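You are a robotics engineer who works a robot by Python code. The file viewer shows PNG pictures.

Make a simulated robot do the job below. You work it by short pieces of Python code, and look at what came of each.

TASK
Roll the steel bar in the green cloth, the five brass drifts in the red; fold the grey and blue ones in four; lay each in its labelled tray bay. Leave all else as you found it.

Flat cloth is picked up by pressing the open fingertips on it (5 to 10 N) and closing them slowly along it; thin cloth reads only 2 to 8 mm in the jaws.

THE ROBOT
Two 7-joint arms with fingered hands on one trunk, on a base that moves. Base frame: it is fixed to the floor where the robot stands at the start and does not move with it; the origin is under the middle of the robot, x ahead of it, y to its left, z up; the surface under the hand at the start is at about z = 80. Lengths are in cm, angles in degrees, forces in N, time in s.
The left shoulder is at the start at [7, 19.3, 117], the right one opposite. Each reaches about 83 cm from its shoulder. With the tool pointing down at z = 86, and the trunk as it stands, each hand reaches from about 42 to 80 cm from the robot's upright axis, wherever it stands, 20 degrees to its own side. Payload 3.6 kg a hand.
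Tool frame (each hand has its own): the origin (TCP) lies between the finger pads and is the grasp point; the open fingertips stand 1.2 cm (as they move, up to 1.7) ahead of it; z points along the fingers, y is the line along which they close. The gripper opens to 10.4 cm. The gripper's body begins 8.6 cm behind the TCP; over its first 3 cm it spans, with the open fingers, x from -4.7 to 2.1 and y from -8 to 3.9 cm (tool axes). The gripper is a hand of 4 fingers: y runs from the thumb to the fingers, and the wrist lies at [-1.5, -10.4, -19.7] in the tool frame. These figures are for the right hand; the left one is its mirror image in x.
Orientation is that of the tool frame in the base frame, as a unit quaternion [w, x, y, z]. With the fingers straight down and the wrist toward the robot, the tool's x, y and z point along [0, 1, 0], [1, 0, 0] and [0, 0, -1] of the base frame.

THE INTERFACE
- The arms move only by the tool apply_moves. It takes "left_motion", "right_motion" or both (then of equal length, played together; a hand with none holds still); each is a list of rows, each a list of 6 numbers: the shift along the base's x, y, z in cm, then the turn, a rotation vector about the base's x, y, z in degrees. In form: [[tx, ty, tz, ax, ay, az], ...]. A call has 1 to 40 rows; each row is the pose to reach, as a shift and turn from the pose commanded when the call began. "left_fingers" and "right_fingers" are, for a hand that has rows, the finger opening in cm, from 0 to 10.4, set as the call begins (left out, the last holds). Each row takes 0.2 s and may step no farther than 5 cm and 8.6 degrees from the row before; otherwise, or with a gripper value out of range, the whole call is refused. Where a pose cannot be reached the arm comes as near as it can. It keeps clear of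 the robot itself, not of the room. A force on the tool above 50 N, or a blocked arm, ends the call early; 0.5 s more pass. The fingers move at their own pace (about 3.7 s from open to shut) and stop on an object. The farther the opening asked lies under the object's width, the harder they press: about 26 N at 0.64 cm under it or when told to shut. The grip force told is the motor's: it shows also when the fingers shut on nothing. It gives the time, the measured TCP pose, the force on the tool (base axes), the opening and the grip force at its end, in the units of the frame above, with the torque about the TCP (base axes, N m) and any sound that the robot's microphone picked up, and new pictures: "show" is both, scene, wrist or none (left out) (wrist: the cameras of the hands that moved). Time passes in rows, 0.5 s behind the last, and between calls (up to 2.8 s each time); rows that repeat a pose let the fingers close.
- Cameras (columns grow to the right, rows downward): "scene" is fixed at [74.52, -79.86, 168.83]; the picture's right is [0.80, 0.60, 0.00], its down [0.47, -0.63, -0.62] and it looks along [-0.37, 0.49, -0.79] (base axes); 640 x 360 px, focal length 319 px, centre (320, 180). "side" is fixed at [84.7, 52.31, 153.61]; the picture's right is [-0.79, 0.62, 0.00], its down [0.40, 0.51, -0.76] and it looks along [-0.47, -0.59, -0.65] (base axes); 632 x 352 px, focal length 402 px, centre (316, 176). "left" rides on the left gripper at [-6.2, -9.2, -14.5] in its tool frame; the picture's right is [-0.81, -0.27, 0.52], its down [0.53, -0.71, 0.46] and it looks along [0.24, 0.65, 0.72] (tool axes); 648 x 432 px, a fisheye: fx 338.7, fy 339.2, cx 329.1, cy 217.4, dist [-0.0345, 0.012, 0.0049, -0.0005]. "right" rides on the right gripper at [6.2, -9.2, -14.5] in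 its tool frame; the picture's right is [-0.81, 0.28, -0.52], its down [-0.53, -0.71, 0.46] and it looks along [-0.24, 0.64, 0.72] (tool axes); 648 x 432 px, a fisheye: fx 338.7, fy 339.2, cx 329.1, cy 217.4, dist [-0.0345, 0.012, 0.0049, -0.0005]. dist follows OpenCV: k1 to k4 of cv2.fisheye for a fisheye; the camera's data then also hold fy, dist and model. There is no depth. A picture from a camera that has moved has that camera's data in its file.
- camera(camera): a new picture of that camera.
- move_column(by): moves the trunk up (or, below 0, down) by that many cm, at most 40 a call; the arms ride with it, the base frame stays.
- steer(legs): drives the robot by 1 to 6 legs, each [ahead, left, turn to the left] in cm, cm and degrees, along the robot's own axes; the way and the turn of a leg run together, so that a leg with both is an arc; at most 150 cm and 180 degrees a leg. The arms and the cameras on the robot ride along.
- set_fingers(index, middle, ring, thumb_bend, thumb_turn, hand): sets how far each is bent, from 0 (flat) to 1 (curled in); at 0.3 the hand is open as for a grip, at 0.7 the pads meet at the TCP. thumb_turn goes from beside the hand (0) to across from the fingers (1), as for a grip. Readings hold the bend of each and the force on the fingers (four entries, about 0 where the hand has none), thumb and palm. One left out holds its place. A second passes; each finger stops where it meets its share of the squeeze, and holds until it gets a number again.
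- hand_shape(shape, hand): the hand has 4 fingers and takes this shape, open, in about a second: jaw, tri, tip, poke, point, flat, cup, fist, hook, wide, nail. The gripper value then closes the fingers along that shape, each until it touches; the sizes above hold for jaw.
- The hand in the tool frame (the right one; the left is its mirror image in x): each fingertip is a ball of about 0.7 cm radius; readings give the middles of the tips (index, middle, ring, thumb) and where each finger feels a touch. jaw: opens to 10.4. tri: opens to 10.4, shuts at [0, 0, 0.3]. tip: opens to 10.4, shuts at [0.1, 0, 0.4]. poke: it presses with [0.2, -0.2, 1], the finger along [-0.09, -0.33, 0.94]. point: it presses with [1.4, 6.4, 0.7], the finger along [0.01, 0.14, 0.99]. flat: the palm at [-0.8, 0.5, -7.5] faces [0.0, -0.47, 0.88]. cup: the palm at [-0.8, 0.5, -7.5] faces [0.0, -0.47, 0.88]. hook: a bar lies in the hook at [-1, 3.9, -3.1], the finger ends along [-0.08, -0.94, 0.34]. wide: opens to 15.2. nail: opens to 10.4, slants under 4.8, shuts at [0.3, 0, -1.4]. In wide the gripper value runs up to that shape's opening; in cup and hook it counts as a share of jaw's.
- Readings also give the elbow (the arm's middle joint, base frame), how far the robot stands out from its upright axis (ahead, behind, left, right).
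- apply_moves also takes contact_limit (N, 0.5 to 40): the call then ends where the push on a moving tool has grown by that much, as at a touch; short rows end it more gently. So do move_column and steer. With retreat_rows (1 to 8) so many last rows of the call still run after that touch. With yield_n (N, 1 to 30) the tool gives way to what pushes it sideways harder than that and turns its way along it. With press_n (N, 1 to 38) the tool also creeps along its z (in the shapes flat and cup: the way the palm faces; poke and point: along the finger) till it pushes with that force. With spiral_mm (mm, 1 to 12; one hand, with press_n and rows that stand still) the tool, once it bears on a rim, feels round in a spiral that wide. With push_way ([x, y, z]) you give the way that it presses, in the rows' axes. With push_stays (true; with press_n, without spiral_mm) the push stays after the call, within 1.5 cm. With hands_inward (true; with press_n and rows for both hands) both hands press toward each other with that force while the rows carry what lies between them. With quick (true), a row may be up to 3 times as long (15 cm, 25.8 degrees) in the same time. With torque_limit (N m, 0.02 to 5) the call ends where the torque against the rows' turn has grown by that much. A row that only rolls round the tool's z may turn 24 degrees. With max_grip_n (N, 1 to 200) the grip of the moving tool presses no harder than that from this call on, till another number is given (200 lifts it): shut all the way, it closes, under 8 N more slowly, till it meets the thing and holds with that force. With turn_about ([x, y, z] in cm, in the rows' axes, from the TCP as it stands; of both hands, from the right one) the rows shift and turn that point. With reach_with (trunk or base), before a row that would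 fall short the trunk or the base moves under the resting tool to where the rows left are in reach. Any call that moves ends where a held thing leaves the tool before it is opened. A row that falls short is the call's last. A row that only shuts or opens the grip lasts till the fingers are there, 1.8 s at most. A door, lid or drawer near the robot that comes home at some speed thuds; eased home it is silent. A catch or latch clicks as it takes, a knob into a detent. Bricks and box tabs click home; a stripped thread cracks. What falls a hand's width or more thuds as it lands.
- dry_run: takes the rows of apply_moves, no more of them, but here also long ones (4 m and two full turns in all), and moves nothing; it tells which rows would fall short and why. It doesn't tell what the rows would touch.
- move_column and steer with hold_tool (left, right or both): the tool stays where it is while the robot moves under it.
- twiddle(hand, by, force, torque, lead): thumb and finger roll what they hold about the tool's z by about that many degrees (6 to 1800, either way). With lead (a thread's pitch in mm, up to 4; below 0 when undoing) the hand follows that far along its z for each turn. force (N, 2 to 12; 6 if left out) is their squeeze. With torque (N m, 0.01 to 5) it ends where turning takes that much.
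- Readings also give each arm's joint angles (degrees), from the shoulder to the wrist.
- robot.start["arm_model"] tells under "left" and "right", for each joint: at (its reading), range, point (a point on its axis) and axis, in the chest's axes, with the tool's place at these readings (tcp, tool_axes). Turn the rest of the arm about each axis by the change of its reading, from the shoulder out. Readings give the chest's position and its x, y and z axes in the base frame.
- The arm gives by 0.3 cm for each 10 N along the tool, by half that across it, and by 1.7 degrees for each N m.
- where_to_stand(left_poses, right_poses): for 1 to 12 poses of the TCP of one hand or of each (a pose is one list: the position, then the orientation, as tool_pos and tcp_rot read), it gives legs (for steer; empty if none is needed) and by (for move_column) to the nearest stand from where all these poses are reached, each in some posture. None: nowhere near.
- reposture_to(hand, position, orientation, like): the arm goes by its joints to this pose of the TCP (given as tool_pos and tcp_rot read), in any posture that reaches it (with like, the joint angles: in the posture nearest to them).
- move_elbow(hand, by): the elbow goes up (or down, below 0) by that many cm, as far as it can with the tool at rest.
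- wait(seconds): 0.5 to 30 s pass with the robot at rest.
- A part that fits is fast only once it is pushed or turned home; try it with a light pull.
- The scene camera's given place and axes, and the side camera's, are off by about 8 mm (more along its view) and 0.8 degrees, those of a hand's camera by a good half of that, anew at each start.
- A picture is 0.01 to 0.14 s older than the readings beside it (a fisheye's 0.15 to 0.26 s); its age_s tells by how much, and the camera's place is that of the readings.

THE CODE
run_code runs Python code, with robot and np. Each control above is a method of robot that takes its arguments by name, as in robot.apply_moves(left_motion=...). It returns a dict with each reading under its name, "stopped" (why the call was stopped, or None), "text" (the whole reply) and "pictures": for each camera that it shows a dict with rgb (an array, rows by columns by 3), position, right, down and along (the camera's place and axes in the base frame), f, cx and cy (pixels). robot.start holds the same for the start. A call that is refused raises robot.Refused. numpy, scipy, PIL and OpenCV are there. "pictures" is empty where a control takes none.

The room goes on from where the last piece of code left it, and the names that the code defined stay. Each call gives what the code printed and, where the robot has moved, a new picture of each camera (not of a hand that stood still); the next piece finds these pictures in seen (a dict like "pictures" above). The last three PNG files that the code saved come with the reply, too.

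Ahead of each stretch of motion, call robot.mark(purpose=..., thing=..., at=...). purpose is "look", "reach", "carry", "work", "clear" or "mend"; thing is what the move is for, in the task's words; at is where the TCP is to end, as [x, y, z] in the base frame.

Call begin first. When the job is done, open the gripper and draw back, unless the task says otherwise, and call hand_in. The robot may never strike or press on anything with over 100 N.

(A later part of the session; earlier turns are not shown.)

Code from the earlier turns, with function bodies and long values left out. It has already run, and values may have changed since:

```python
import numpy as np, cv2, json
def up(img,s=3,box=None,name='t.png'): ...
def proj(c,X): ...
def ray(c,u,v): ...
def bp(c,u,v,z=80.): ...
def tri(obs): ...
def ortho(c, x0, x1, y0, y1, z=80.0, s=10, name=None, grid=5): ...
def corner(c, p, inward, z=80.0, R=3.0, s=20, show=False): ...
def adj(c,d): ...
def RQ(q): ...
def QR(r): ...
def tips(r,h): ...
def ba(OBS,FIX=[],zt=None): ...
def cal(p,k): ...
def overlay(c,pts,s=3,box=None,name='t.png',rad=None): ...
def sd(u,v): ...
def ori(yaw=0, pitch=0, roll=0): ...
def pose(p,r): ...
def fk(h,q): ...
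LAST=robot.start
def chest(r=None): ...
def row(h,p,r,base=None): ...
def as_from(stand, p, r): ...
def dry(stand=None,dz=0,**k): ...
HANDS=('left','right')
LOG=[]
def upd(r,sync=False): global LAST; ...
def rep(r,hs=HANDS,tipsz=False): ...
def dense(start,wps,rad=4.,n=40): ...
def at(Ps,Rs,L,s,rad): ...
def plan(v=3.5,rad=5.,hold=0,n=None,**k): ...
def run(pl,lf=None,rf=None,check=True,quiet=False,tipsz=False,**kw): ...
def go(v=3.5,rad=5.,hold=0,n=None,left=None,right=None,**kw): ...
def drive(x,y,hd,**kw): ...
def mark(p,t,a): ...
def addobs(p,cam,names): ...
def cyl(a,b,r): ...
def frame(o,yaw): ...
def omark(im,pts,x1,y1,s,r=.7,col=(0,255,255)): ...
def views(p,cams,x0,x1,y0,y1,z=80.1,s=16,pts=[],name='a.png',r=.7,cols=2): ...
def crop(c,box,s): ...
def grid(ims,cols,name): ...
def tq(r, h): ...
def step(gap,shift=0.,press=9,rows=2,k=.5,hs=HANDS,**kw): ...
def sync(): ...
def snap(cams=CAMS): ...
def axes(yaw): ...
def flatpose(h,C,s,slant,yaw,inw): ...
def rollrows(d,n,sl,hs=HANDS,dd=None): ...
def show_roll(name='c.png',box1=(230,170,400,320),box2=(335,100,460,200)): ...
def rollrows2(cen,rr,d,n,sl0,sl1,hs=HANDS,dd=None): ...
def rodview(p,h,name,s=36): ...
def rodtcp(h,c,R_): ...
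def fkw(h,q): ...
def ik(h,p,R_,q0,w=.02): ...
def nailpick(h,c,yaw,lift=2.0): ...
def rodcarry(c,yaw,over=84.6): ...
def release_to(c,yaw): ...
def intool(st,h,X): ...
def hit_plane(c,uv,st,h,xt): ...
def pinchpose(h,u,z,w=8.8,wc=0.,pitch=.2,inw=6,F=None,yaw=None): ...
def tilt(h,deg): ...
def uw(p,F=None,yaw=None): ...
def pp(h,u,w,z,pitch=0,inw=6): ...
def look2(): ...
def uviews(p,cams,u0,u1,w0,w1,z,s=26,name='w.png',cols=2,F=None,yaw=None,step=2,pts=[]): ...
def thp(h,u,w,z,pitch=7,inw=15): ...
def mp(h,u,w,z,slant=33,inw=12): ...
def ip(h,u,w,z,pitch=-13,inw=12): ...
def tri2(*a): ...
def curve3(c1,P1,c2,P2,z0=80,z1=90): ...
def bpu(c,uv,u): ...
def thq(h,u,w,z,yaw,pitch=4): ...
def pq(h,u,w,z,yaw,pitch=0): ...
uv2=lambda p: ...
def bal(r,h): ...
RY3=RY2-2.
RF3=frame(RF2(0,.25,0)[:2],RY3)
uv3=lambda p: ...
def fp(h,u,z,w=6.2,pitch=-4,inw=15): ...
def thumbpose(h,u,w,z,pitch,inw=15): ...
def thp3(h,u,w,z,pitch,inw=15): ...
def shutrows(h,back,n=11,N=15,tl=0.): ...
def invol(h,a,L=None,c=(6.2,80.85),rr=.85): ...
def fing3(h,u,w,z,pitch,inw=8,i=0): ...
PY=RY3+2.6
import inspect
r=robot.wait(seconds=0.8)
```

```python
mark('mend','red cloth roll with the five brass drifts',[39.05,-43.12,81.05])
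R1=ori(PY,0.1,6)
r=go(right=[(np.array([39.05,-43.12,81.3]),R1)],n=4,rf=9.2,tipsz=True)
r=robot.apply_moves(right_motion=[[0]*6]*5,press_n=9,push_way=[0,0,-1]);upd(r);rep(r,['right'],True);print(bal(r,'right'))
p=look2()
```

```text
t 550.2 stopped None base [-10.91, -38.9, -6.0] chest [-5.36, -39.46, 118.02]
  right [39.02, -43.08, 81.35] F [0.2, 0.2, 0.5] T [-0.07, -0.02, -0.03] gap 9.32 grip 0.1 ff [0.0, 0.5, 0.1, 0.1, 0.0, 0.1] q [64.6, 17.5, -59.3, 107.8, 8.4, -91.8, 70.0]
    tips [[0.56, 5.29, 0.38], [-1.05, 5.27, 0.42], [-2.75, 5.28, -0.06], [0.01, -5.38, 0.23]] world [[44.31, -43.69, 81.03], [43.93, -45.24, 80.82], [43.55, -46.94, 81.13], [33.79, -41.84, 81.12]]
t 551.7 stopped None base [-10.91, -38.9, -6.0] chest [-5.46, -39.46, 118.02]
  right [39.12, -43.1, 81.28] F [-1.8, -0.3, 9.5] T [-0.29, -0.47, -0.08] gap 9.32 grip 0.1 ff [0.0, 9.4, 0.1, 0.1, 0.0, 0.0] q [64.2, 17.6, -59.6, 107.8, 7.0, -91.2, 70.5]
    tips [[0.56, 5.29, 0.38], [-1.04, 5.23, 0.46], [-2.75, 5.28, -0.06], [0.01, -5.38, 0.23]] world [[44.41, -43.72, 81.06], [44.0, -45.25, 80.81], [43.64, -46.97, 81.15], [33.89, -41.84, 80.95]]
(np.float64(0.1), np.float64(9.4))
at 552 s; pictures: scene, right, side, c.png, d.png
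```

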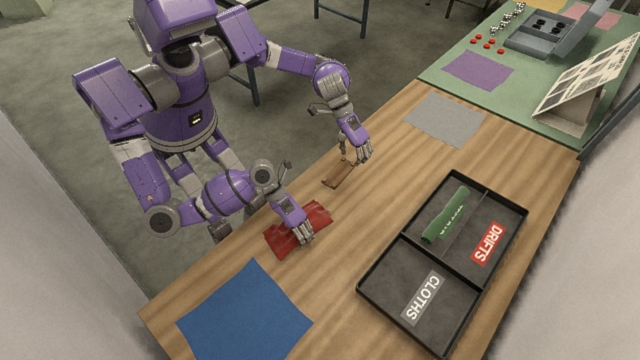

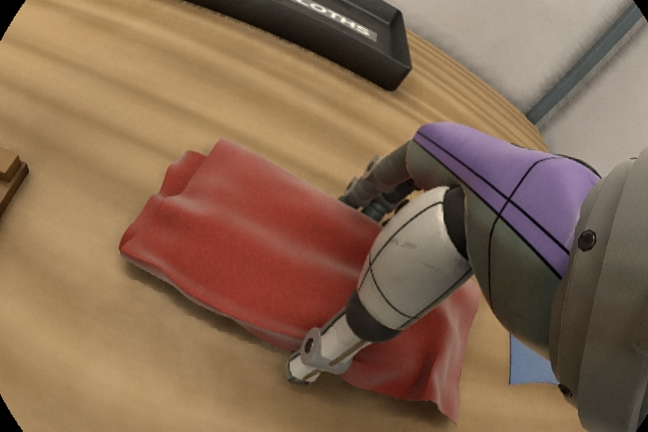

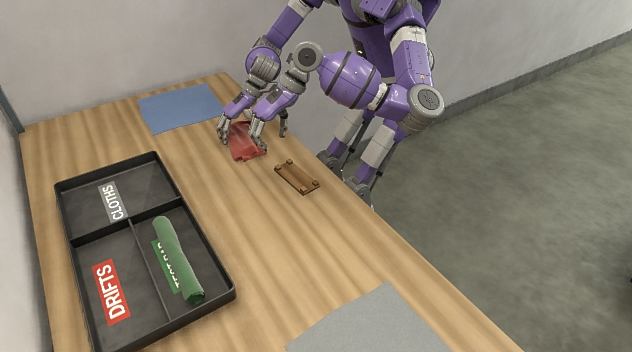

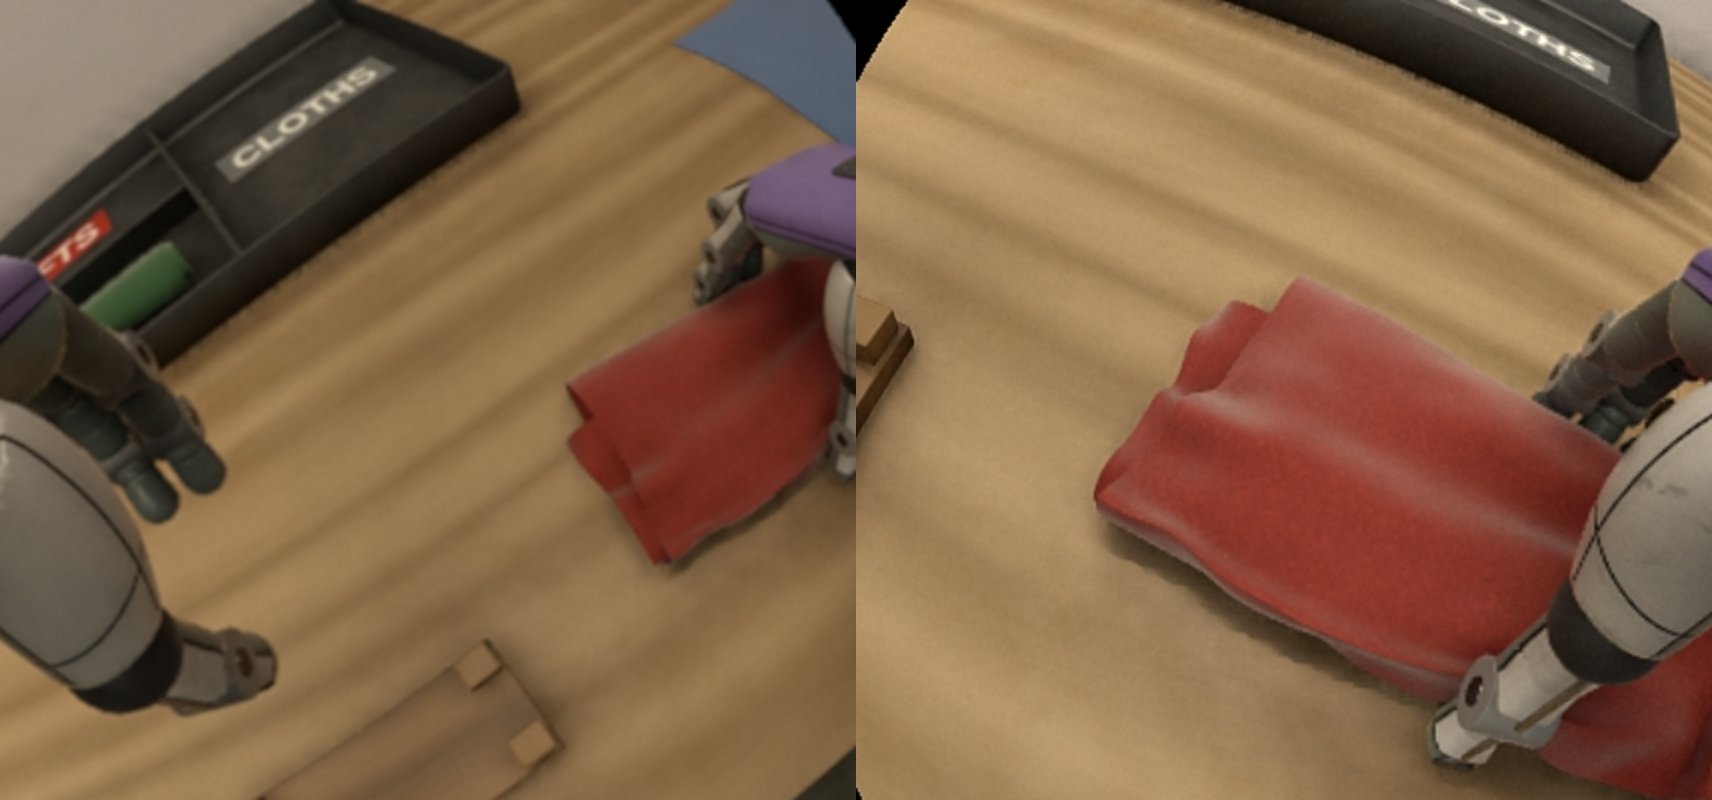

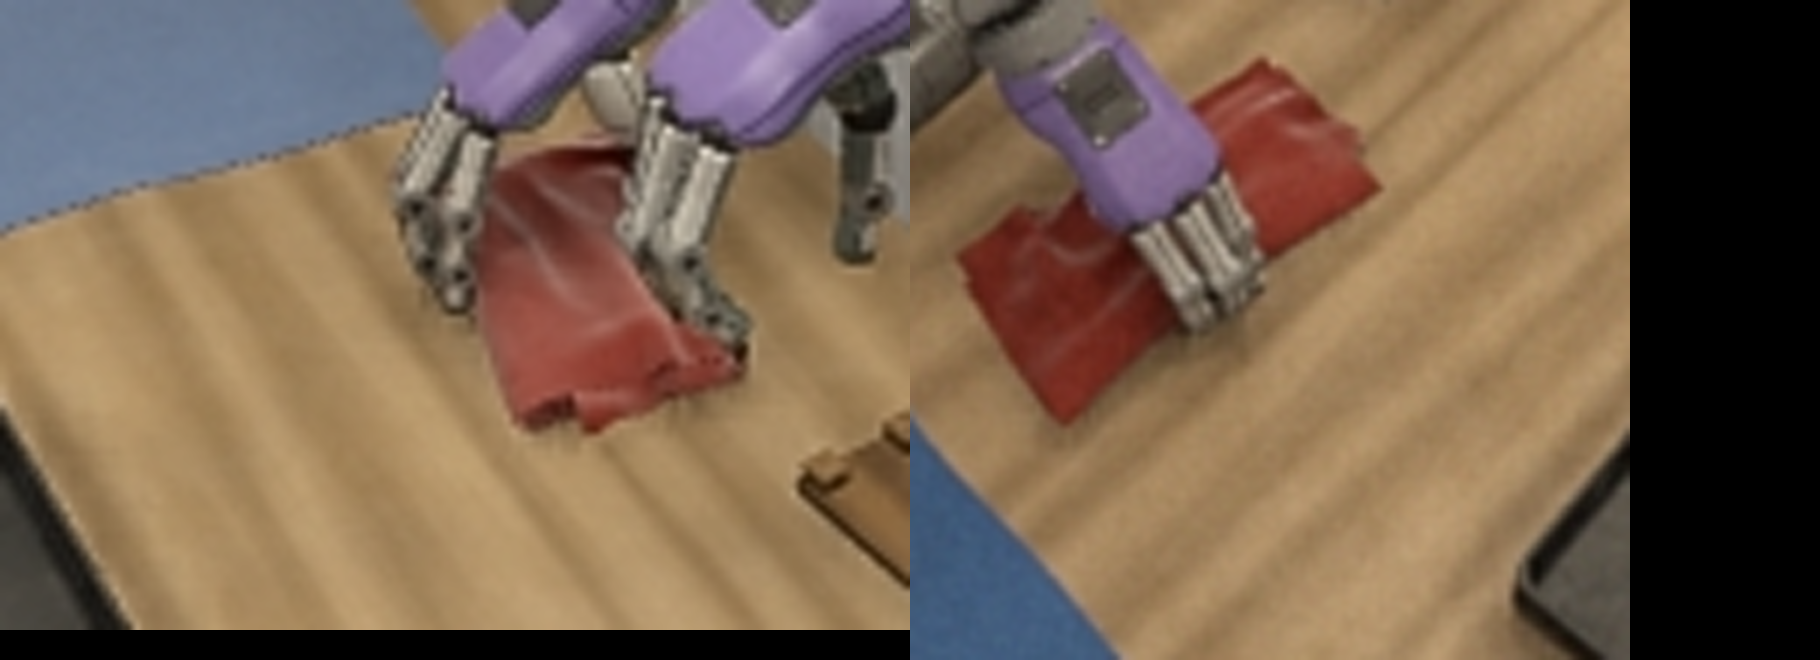

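```python
seenS=set()
for L in LOG:
    for h in HANDS:
        k=(h,L[h+'_shape'],round(L[h+'_finger_gap']))
        if k not in seenS and (L[h+'_shape']!='jaw' or h=='right') and L[h+'_finger_force']<1.5:
            seenS.add(k);print(L['time'],k,L[h+'_finger_gap'],L[h+'_bend'],L[h+'_fingertips'])
```

```text
2.0 ('right', 'jaw', 10) 10.37 [0.3, 0.3, 0.3, 0.3, 0.97] [[0.59, 5.79, 0.28], [-1.15, 5.87, 0.35], [-2.79, 5.87, -0.03], [-0.05, -5.95, 0.15]]
4.5 ('right', 'jaw', 6) 5.9 [0.47, 0.47, 0.47, 0.47, 1.0] [[0.55, 3.76, 0.38], [-1.04, 3.68, 0.43], [-2.67, 3.81, 0.07], [0.02, -3.8, 0.31]]
6.1 ('right', 'jaw', 4) 4.32 [0.53, 0.53, 0.52, 0.54, 1.0] [[0.58, 2.85, 0.41], [-1.06, 2.89, 0.46], [-2.75, 2.95, -0.02], [-0.06, -3.18, 0.33]]
35.0 ('right', 'jaw', 5) 5.0 [0.51, 0.51, 0.51, 0.5, 1.0] [[0.64, 3.19, 0.41], [-1.12, 3.17, 0.37], [-2.75, 3.34, 0.01], [0.0, -3.28, 0.27]]
54.1 ('right', 'jaw', 3) 3.13 [0.59, 0.58, 0.59, 0.59, 1.0] [[0.67, 2.21, 0.36], [-1.49, 2.23, 0.3], [-2.76, 2.18, 0.05], [-0.12, -2.37, 0.28]]
72.8 ('right', 'jaw', 2) 2.34 [0.62, 0.62, 0.62, 0.61, 1.0] [[0.61, 1.74, 0.26], [-1.15, 1.82, 0.42], [-2.66, 1.83, -0.01], [-0.03, -1.97, 0.23]]
77.3 ('left', 'flat', 10) 9.61 [0.04, 0.01, 0.06, 0.33, 0.21] [[-1.15, 9.19, -2.13], [1.11, 10.49, -1.81], [3.19, 9.06, -1.78], [-4.51, 5.4, -4.56]]
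78.2 ('right', 'flat', 10) 9.61 [0.02, 0.01, 0.06, 0.33, 0.21] [[1.16, 9.36, -2.15], [-1.18, 10.52, -1.8], [-3.2, 9.08, -1.82], [4.31, 5.4, -4.66]]
82.7 ('right', 'flat', 0) 0.0 [0.0, 0.0, 0.0, 0.7, 0.0] [[1.24, 9.61, -2.39], [-1.08, 10.67, -1.86], [-3.27, 9.77, -2.46], [3.98, 5.7, -4.69]]
89.5 ('left', 'flat', 0) 0.0 [0.0, 0.0, 0.0, 0.32, 0.02] [[-1.19, 9.62, -2.36], [1.15, 10.61, -1.92], [3.3, 9.77, -2.31], [-4.23, 5.8, -4.8]]
128.2 ('left', 'nail', 10) 10.19 [0.31, 0.91, 0.92, 0.3, 0.97] [[-0.17, 5.69, 0.29], [0.92, -0.4, -4.36], [2.55, -0.74, -5.14], [-0.04, -6.01, 0.25]]
130.7 ('left', 'nail', 2) 2.38 [0.71, 0.93, 0.95, 0.5, 1.0] [[-0.22, 1.86, -1.33], [0.87, -0.41, -4.62], [2.52, -0.72, -5.52], [-0.19, -1.99, -1.39]]
134.0 ('left', 'nail', 3) 2.56 [0.71, 0.93, 0.95, 0.5, 1.0] [[-0.14, 1.85, -1.43], [0.87, -0.41, -4.62], [2.52, -0.72, -5.52], [-0.21, -1.98, -1.48]]
162.3 ('right', 'nail', 10) 10.33 [0.31, 0.92, 0.94, 0.3, 0.97] [[-0.03, 5.74, 0.36], [-0.86, -0.33, -4.6], [-2.47, -0.68, -5.25], [-0.06, -5.85, 0.24]]
166.7 ('right', 'nail', 2) 2.3 [0.72, 0.93, 0.95, 0.5, 1.0] [[0.21, 1.94, -1.41], [-0.86, -0.42, -4.61], [-2.52, -0.72, -5.48], [0.2, -1.85, -1.46]]
278.5 ('right', 'jaw', 0) 0.0 [0.6, 0.71, 0.69, 0.7, 1.0] [[0.58, 2.12, 0.49], [-1.09, 0.34, 0.3], [-2.69, 0.86, -0.01], [0.05, 0.59, 0.13]]
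333.1 ('right', 'jaw', 9) 9.43 [0.31, 0.3, 0.3, 0.35, 0.97] [[0.61, 5.95, 0.12], [-1.13, 5.9, 0.38], [-2.73, 6.03, 0.09], [-0.04, -6.01, 0.09]]
at 552 s; pictures: none, as the robot has not moved
```

```python
R2=ori(PY,0.75,0.8)
rv=(R2*R1.inv()).as_rotvec(degrees=True)
rows=[[0,0,0,*(rv*min(1,(i+1)/3))] for i in range(6)]
r=robot.apply_moves(right_motion=rows,press_n=9,push_way=[0,0,-1]);upd(r);rep(r,['right'],True);print(bal(r,'right'))
```

```text
t 553.4 stopped None base [-10.91, -38.9, -6.0] chest [-5.43, -39.44, 118.02]
  right [39.03, -43.04, 81.06] F [-1.6, 1.3, 8.6] T [-0.18, -0.31, 0.0] gap 8.89 grip 0.1 ff [0.1, 7.4, 0.0, 0.0, 1.5, 0.0] q [65.9, 15.2, -62.0, 105.6, 5.1, -95.4, 69.1]
    tips [[0.56, 5.29, 0.38], [-1.13, 5.22, 0.41], [-2.75, 5.28, -0.06], [0.03, -5.51, 0.23]] world [[44.32, -43.69, 80.83], [43.87, -45.32, 80.77], [43.55, -46.91, 81.22], [33.68, -41.76, 80.68]]
(np.float64(1.4), np.float64(7.2))
at 553 s; pictures: scene, right, side
```

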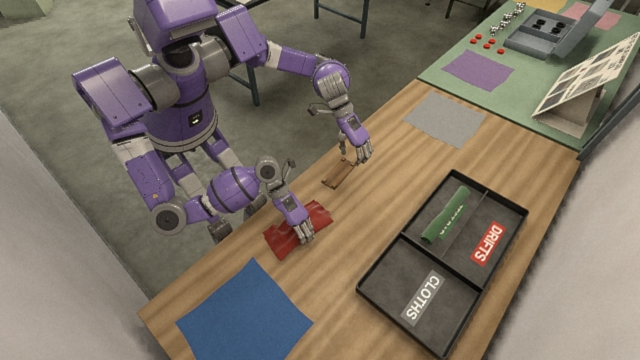

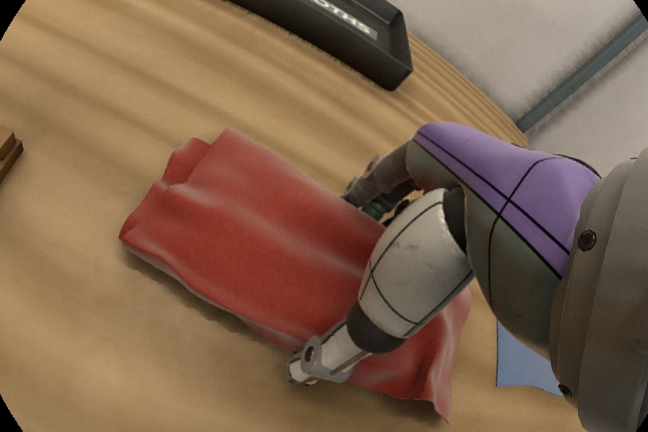

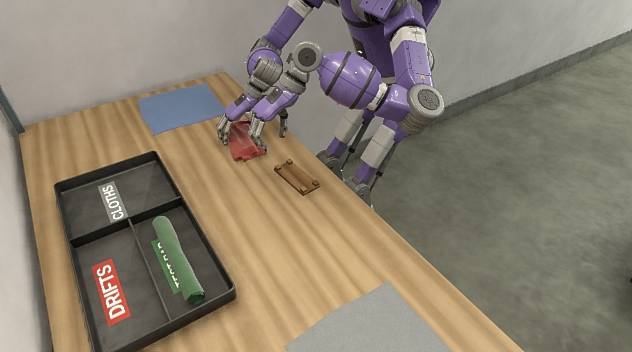

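```python
mark('reach','red cloth roll with the five brass drifts',[39.03,-43.04,81.1])
r=robot.apply_moves(right_motion=[[0]*6]*14,right_fingers=0,max_grip_n=26,press_n=9,push_way=[0,0,-1]);upd(r);rep(r,['right'],True);print(bal(r,'right'),r.get('right_touch'),r['right_bend'])
p=look2()
```

```text
t 558.5 stopped None base [-10.91, -38.9, -6.0] chest [-5.43, -39.45, 118.02]
  right [39.03, -43.05, 81.15] F [0.5, 0.8, 9.6] T [-0.11, 0.11, 0.04] gap 7.16 grip 26.0 ff [2.8, 2.7, 0.1, 0.0, 7.4, 0.0] q [66.0, 15.1, -61.4, 105.4, 5.9, -95.7, 68.6]
    tips [[0.6, 4.14, 0.35], [-1.09, 4.32, 0.37], [-2.82, 4.09, -0.04], [0.0, -4.56, 0.3]] world [[43.2, -43.4, 80.87], [43.0, -45.09, 80.82], [42.38, -46.72, 81.21], [34.59, -42.01, 80.79]]
(np.float64(6.1), np.float64(3.5)) [[0.58, 3.76, 0.39], [-1.26, 3.94, 0.74], None, [0.15, -4.49, 0.74]] [0.43, 0.43, 0.44, 0.44, 0.99]
at 561 s; pictures: scene, right, side, c.png, d.png
```

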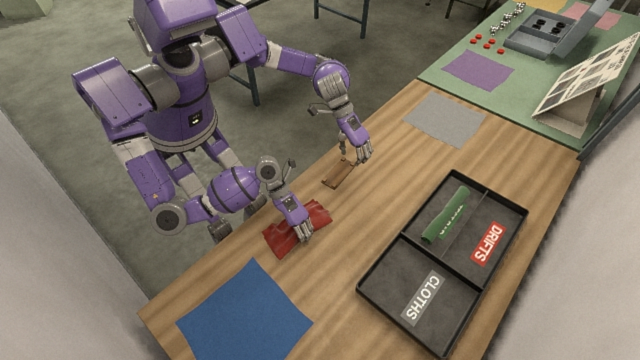

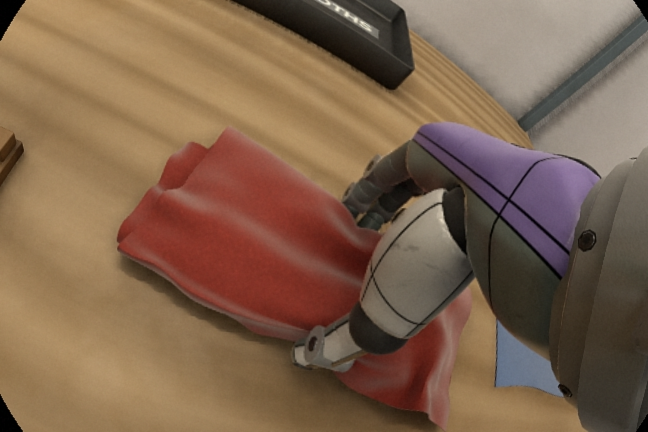

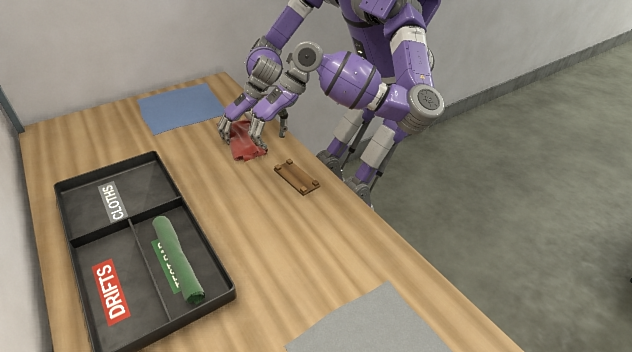

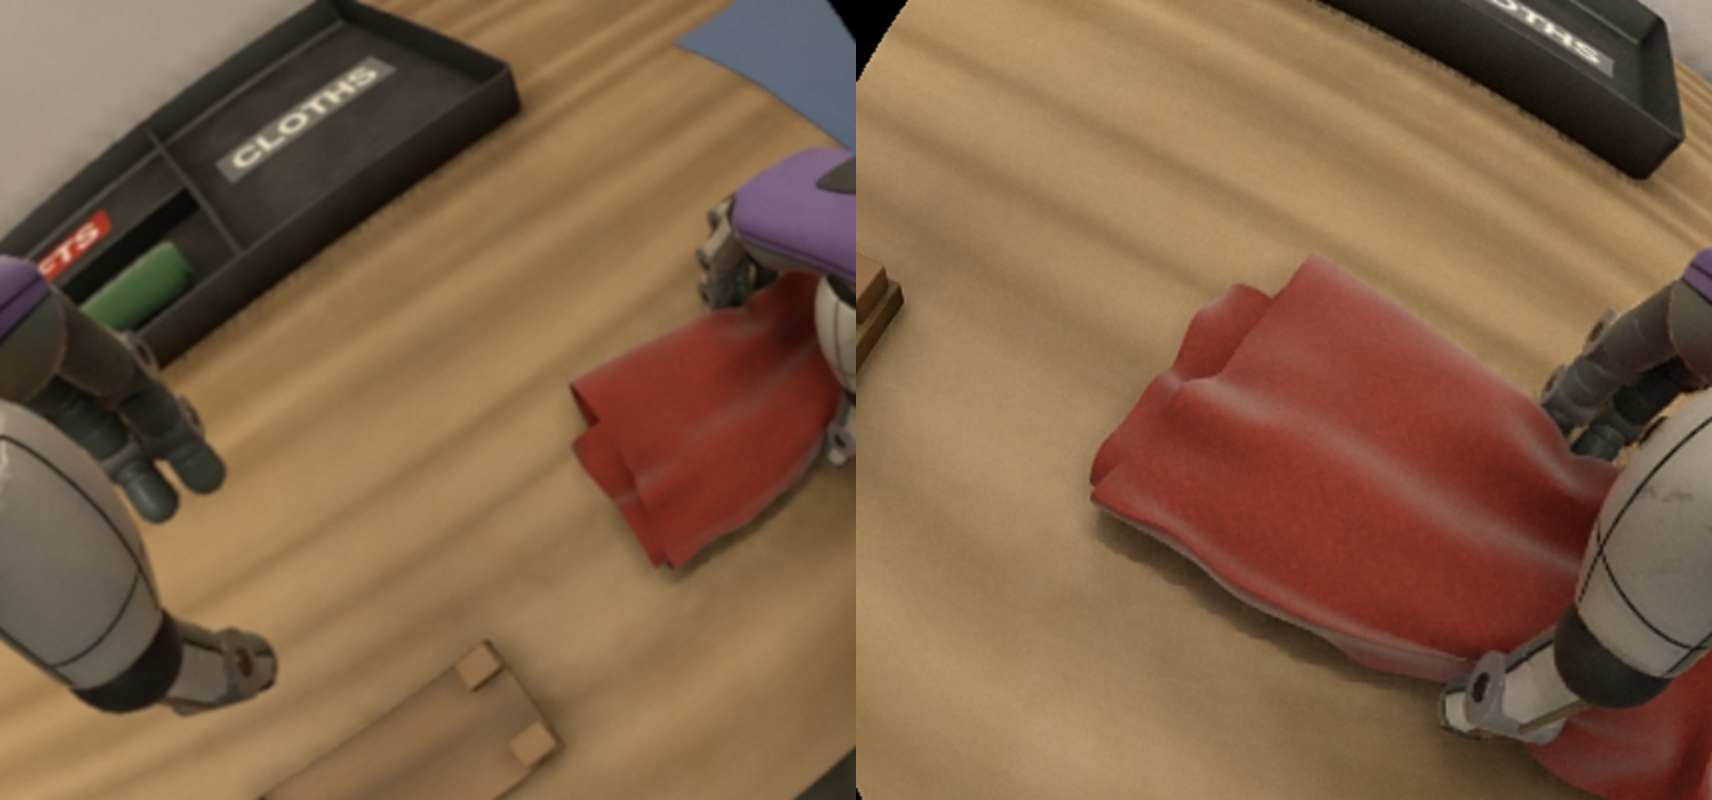

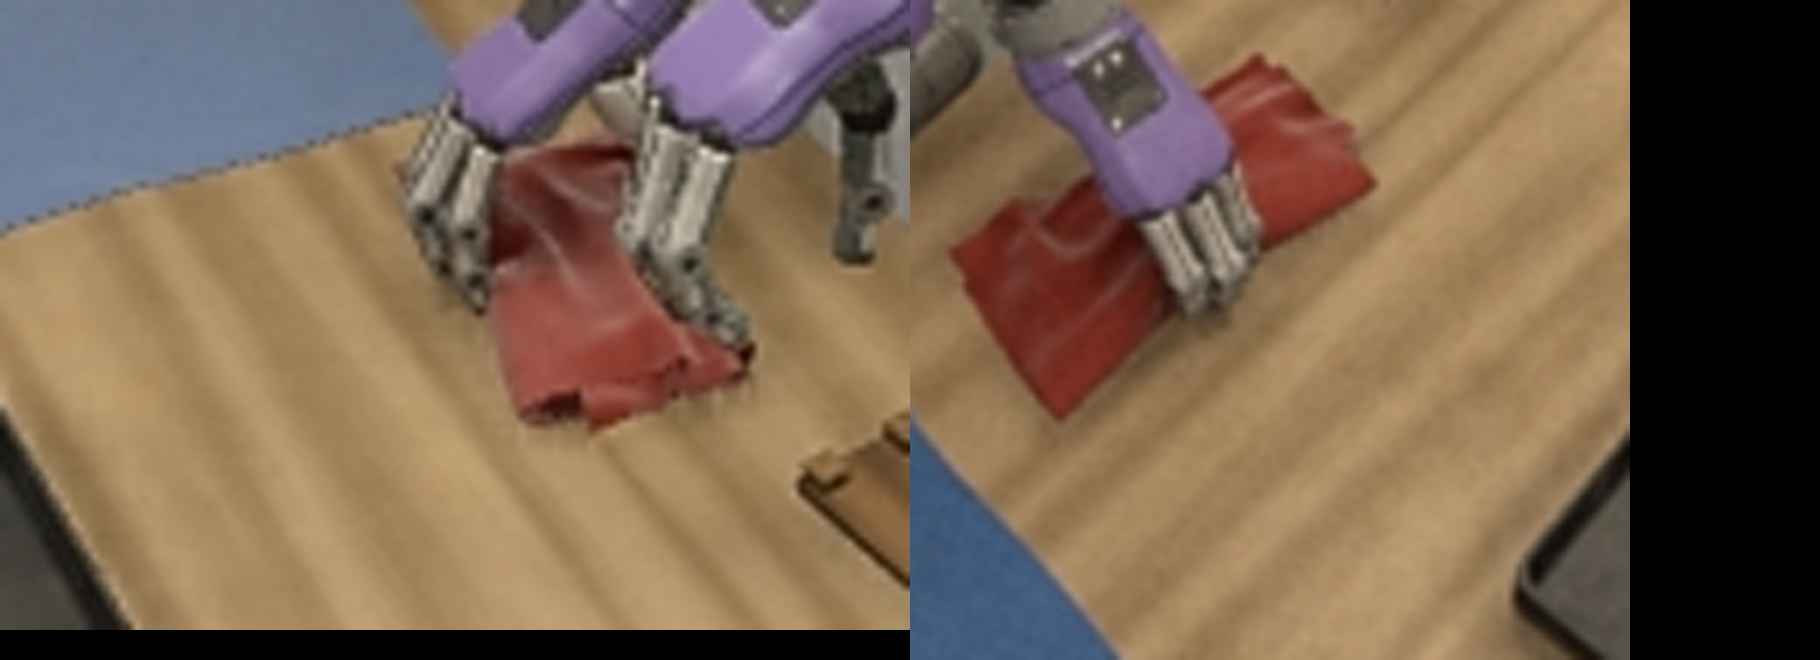

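```python
mark('carry','red cloth roll with the five brass drifts',[39.03,-43.05,82.4])
rows=[[0,0,z,0,0,0] for z in (0.15,0.35,0.6,0.85,1.1,1.35,1.5,1.5,1.5,1.5)]
r=robot.apply_moves(right_motion=rows);upd(r);rep(r,['right'],True);print(r.get('right_mean force'),r.get('right_touch'),r['right_bend'])
p=look2()
```

```text
t 563.8 stopped None base [-10.91, -38.9, -6.0] chest [-5.42, -39.45, 118.02]
  right [39.19, -43.07, 82.83] F [0.8, 1.0, 7.9] T [-0.12, -0.03, -0.03] gap 2.38 grip 5.1 ff [0.1, 0.0, 0.1, 0.0, 0.3, 0.1] q [67.1, 14.8, -60.4, 107.0, 6.4, -97.9, 67.9]
    tips [[0.65, 1.67, 0.35], [-1.1, 1.75, 0.35], [-2.71, 2.76, -0.03], [0.06, -1.2, 0.05]] world [[40.97, -42.82, 82.53], [40.65, -44.54, 82.5], [41.26, -46.34, 82.87], [38.04, -42.74, 82.76]]
[-0.26, 0.42, 9.93] [None, None, None, [0.14, -0.6, 0.35]] [0.63, 0.61, 0.55, 0.62, 1.0]
at 564 s; pictures: scene, right, side, c.png, d.png
```

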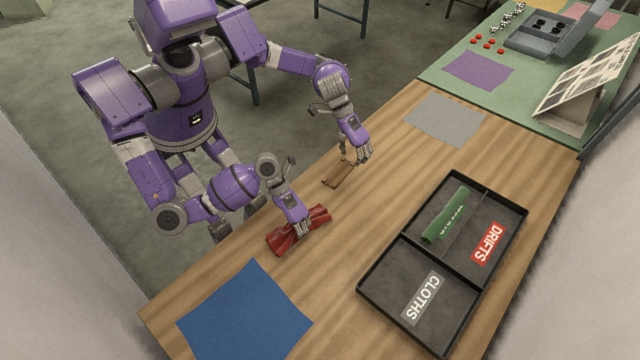

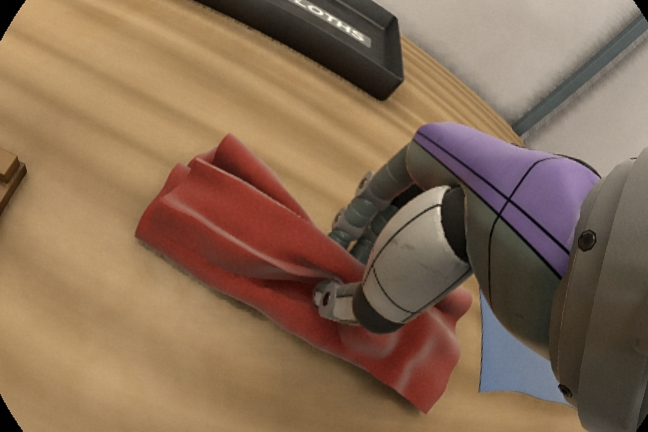

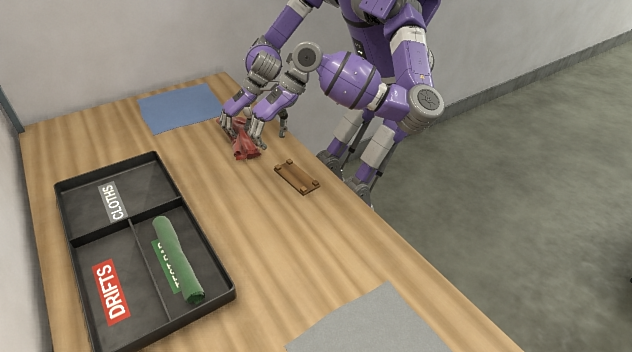

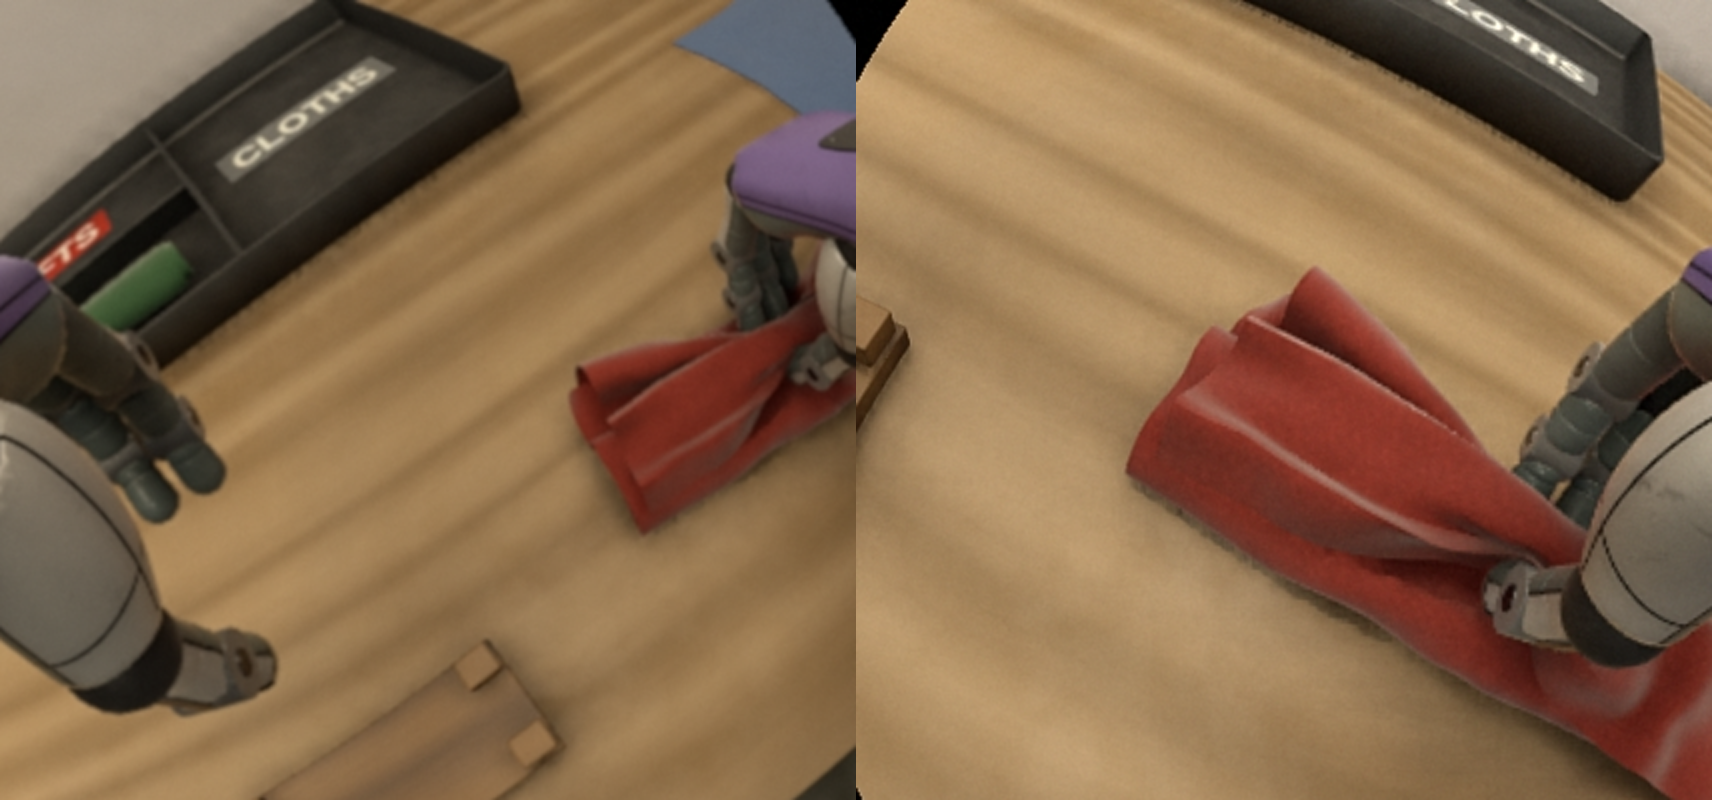

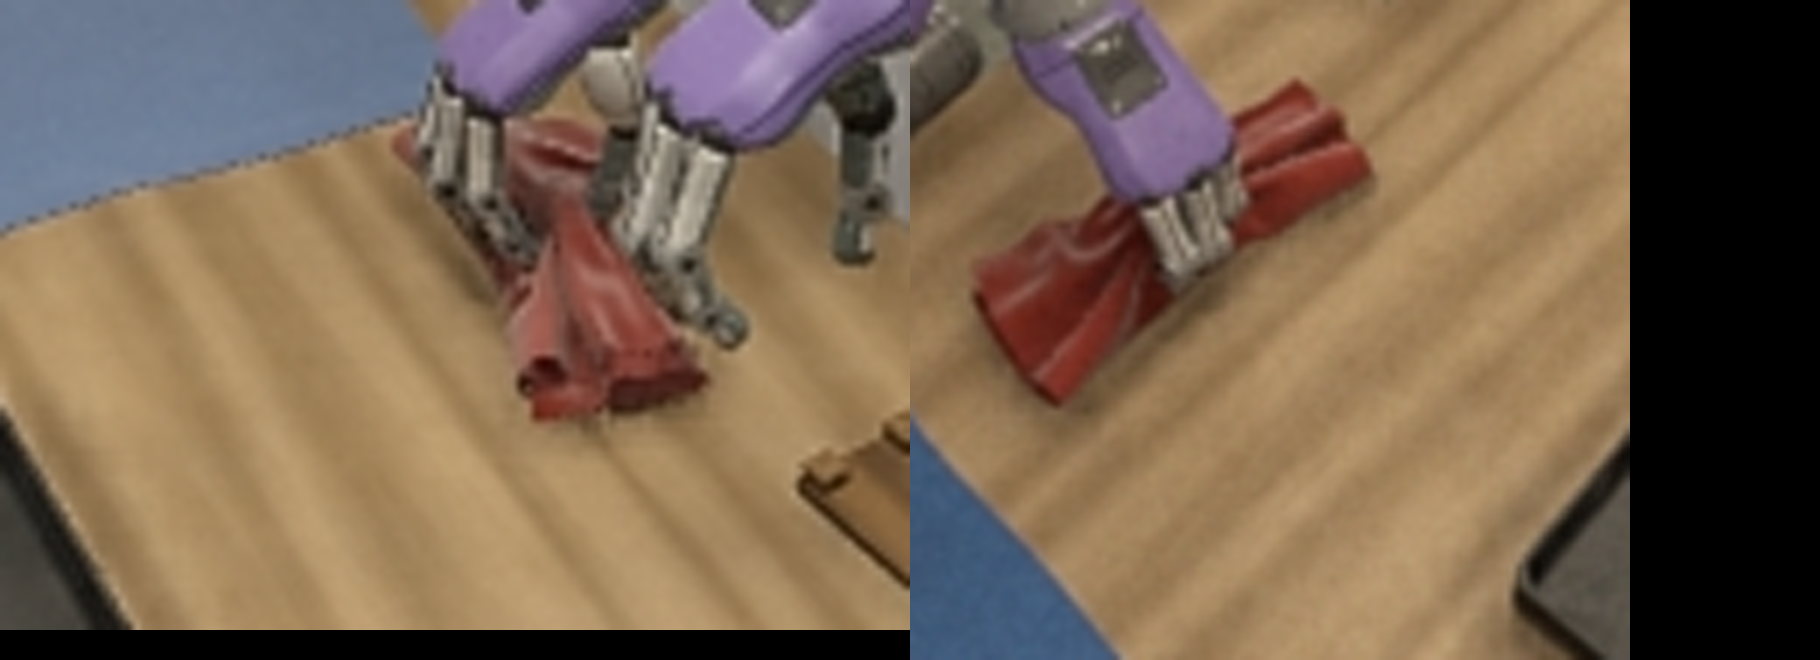

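```python
p=snap()
grid([crop(p['right'],(120,110,490,432),3.2),crop(p['left'],(480,120,648,290),4.6)],2,'c.png')
grid([crop(p['side'],(215,110,275,170),15),crop(p['scene'],(258,195,338,265),12)],2,'d.png')
uviews(p,['right','left','scene','side'],-8,10,-14,14,81.6,s=26,name='w.png',cols=2,F=RF3,yaw=RY3)
print([np.round(uv3(t),2).tolist() for t in tips(LAST,'right')])
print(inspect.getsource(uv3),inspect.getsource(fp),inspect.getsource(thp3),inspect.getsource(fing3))
```

```text
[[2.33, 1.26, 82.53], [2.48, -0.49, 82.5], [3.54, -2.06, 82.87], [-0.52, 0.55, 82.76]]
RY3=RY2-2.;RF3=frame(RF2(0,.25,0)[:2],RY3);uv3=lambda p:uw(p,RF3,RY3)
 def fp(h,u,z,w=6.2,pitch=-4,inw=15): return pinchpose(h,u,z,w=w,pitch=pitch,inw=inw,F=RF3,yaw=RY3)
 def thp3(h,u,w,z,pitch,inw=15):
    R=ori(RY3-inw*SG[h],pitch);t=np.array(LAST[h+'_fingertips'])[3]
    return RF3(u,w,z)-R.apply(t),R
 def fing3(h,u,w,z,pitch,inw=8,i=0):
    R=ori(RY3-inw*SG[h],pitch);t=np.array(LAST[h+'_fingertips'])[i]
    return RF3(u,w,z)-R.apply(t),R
at 564 s; pictures: d.png, w.png
```

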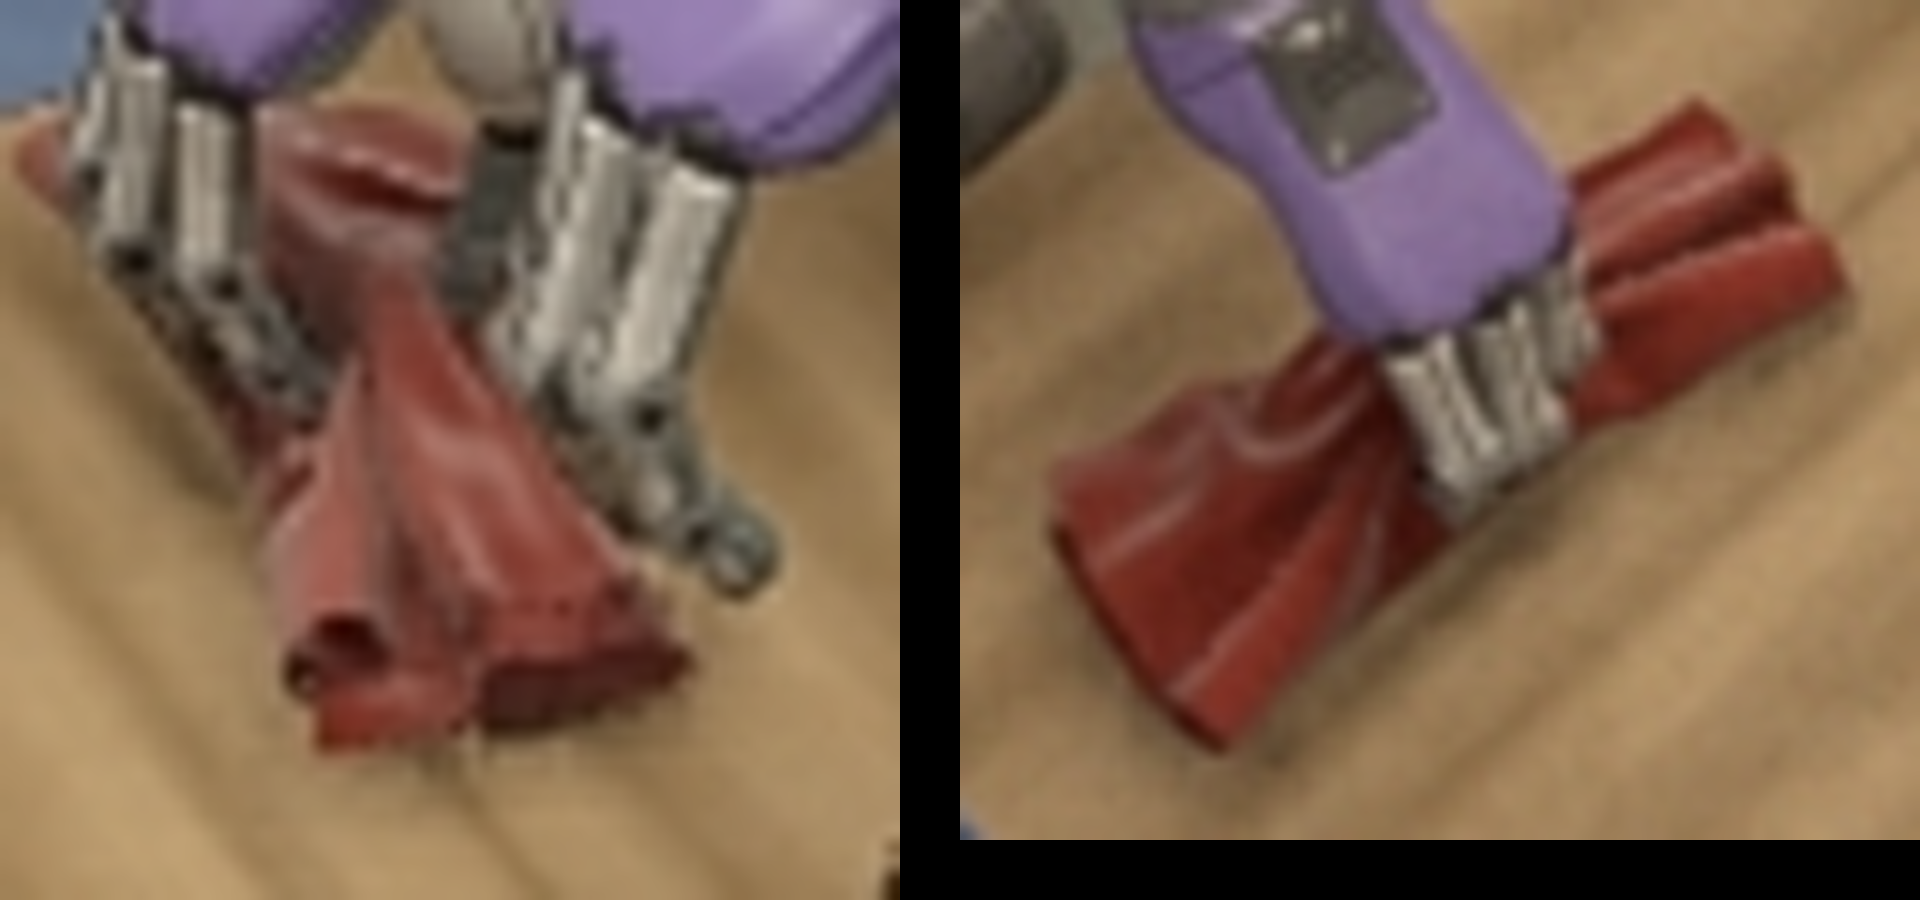

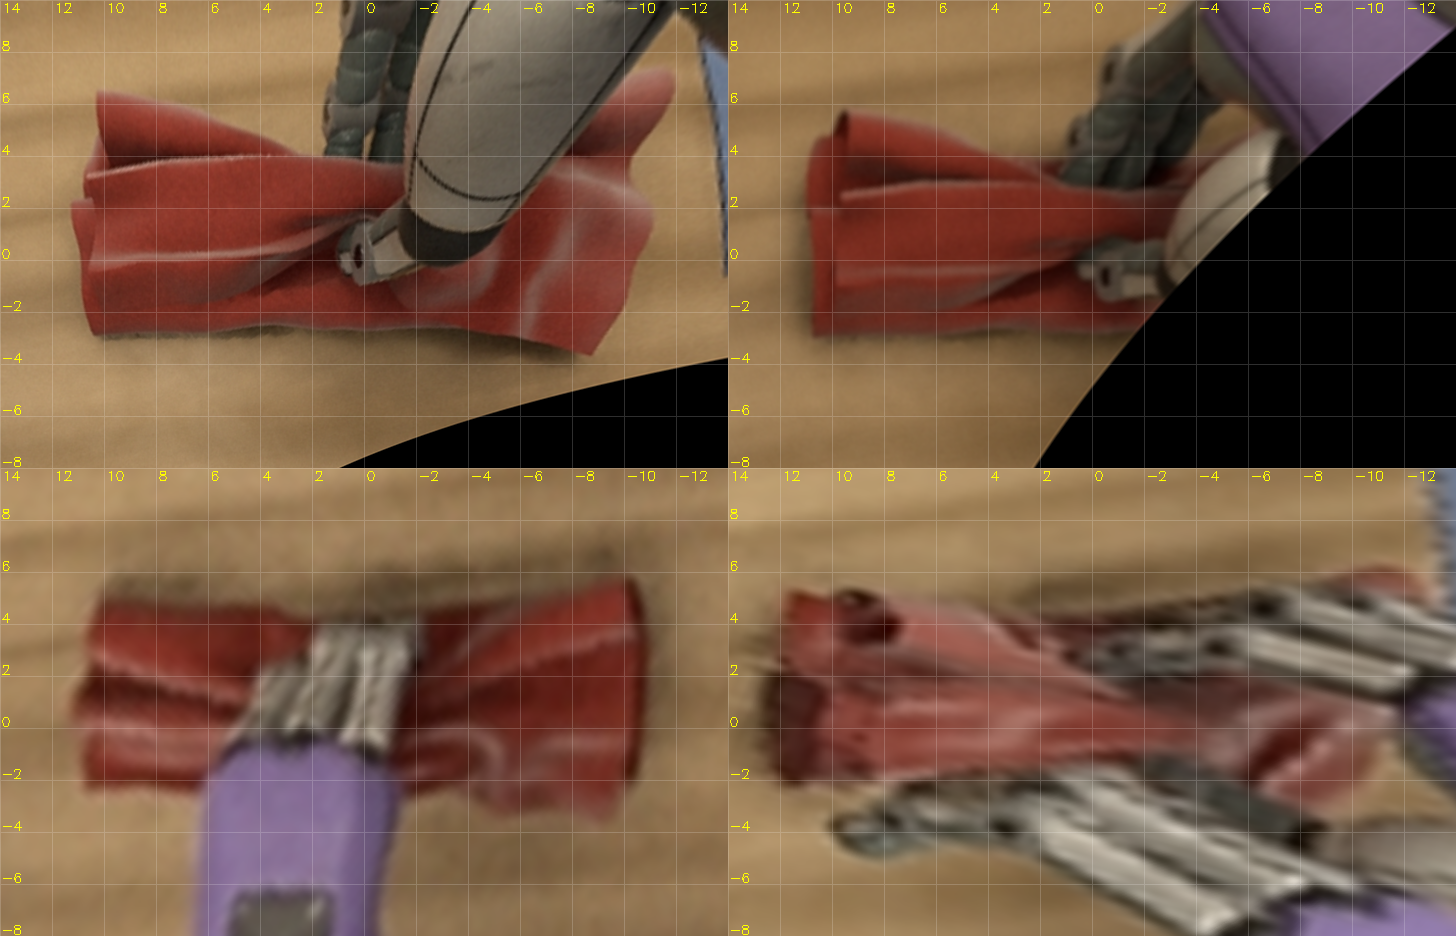

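```python
mark('mend','red cloth roll with the five brass drifts',[39.1,-43.06,83.6])
rows=[[0,0,z,0,0,0] for z in (0.15,0.35,0.55,0.72,0.85,0.85,0.85,0.85,0.85)]
r=robot.apply_moves(right_motion=rows,right_fingers=0,max_grip_n=20);upd(r);rep(r,['right'],True);print(r.get('right_mean force'),r.get('right_touch'),r['right_bend'])
p=look2()
```

```text
t 566.0 stopped None base [-10.91, -38.9, -6.0] chest [-5.35, -39.46, 118.01]
  right [39.06, -43.11, 83.2] F [1.1, 0.0, 2.1] T [-0.05, -0.05, -0.03] gap 1.58 grip 5.4 ff [0.0, 0.1, 0.1, 0.0, 0.4, 0.0] q [67.3, 14.6, -60.0, 107.5, 6.9, -99.0, 67.6]
    tips [[0.57, 1.32, 0.45], [-1.04, 1.28, 0.41], [-2.74, 2.16, 0.04], [0.02, -1.25, 0.26]] world [[40.48, -42.85, 82.78], [40.07, -44.41, 82.8], [40.54, -46.27, 83.16], [37.85, -42.8, 82.92]]
[1.09, 0.16, 3.52] [None, None, None, [-0.05, -0.65, 0.56]] [0.65, 0.65, 0.6, 0.63, 1.0]
at 566 s; pictures: scene, right, side, c.png, d.png
```

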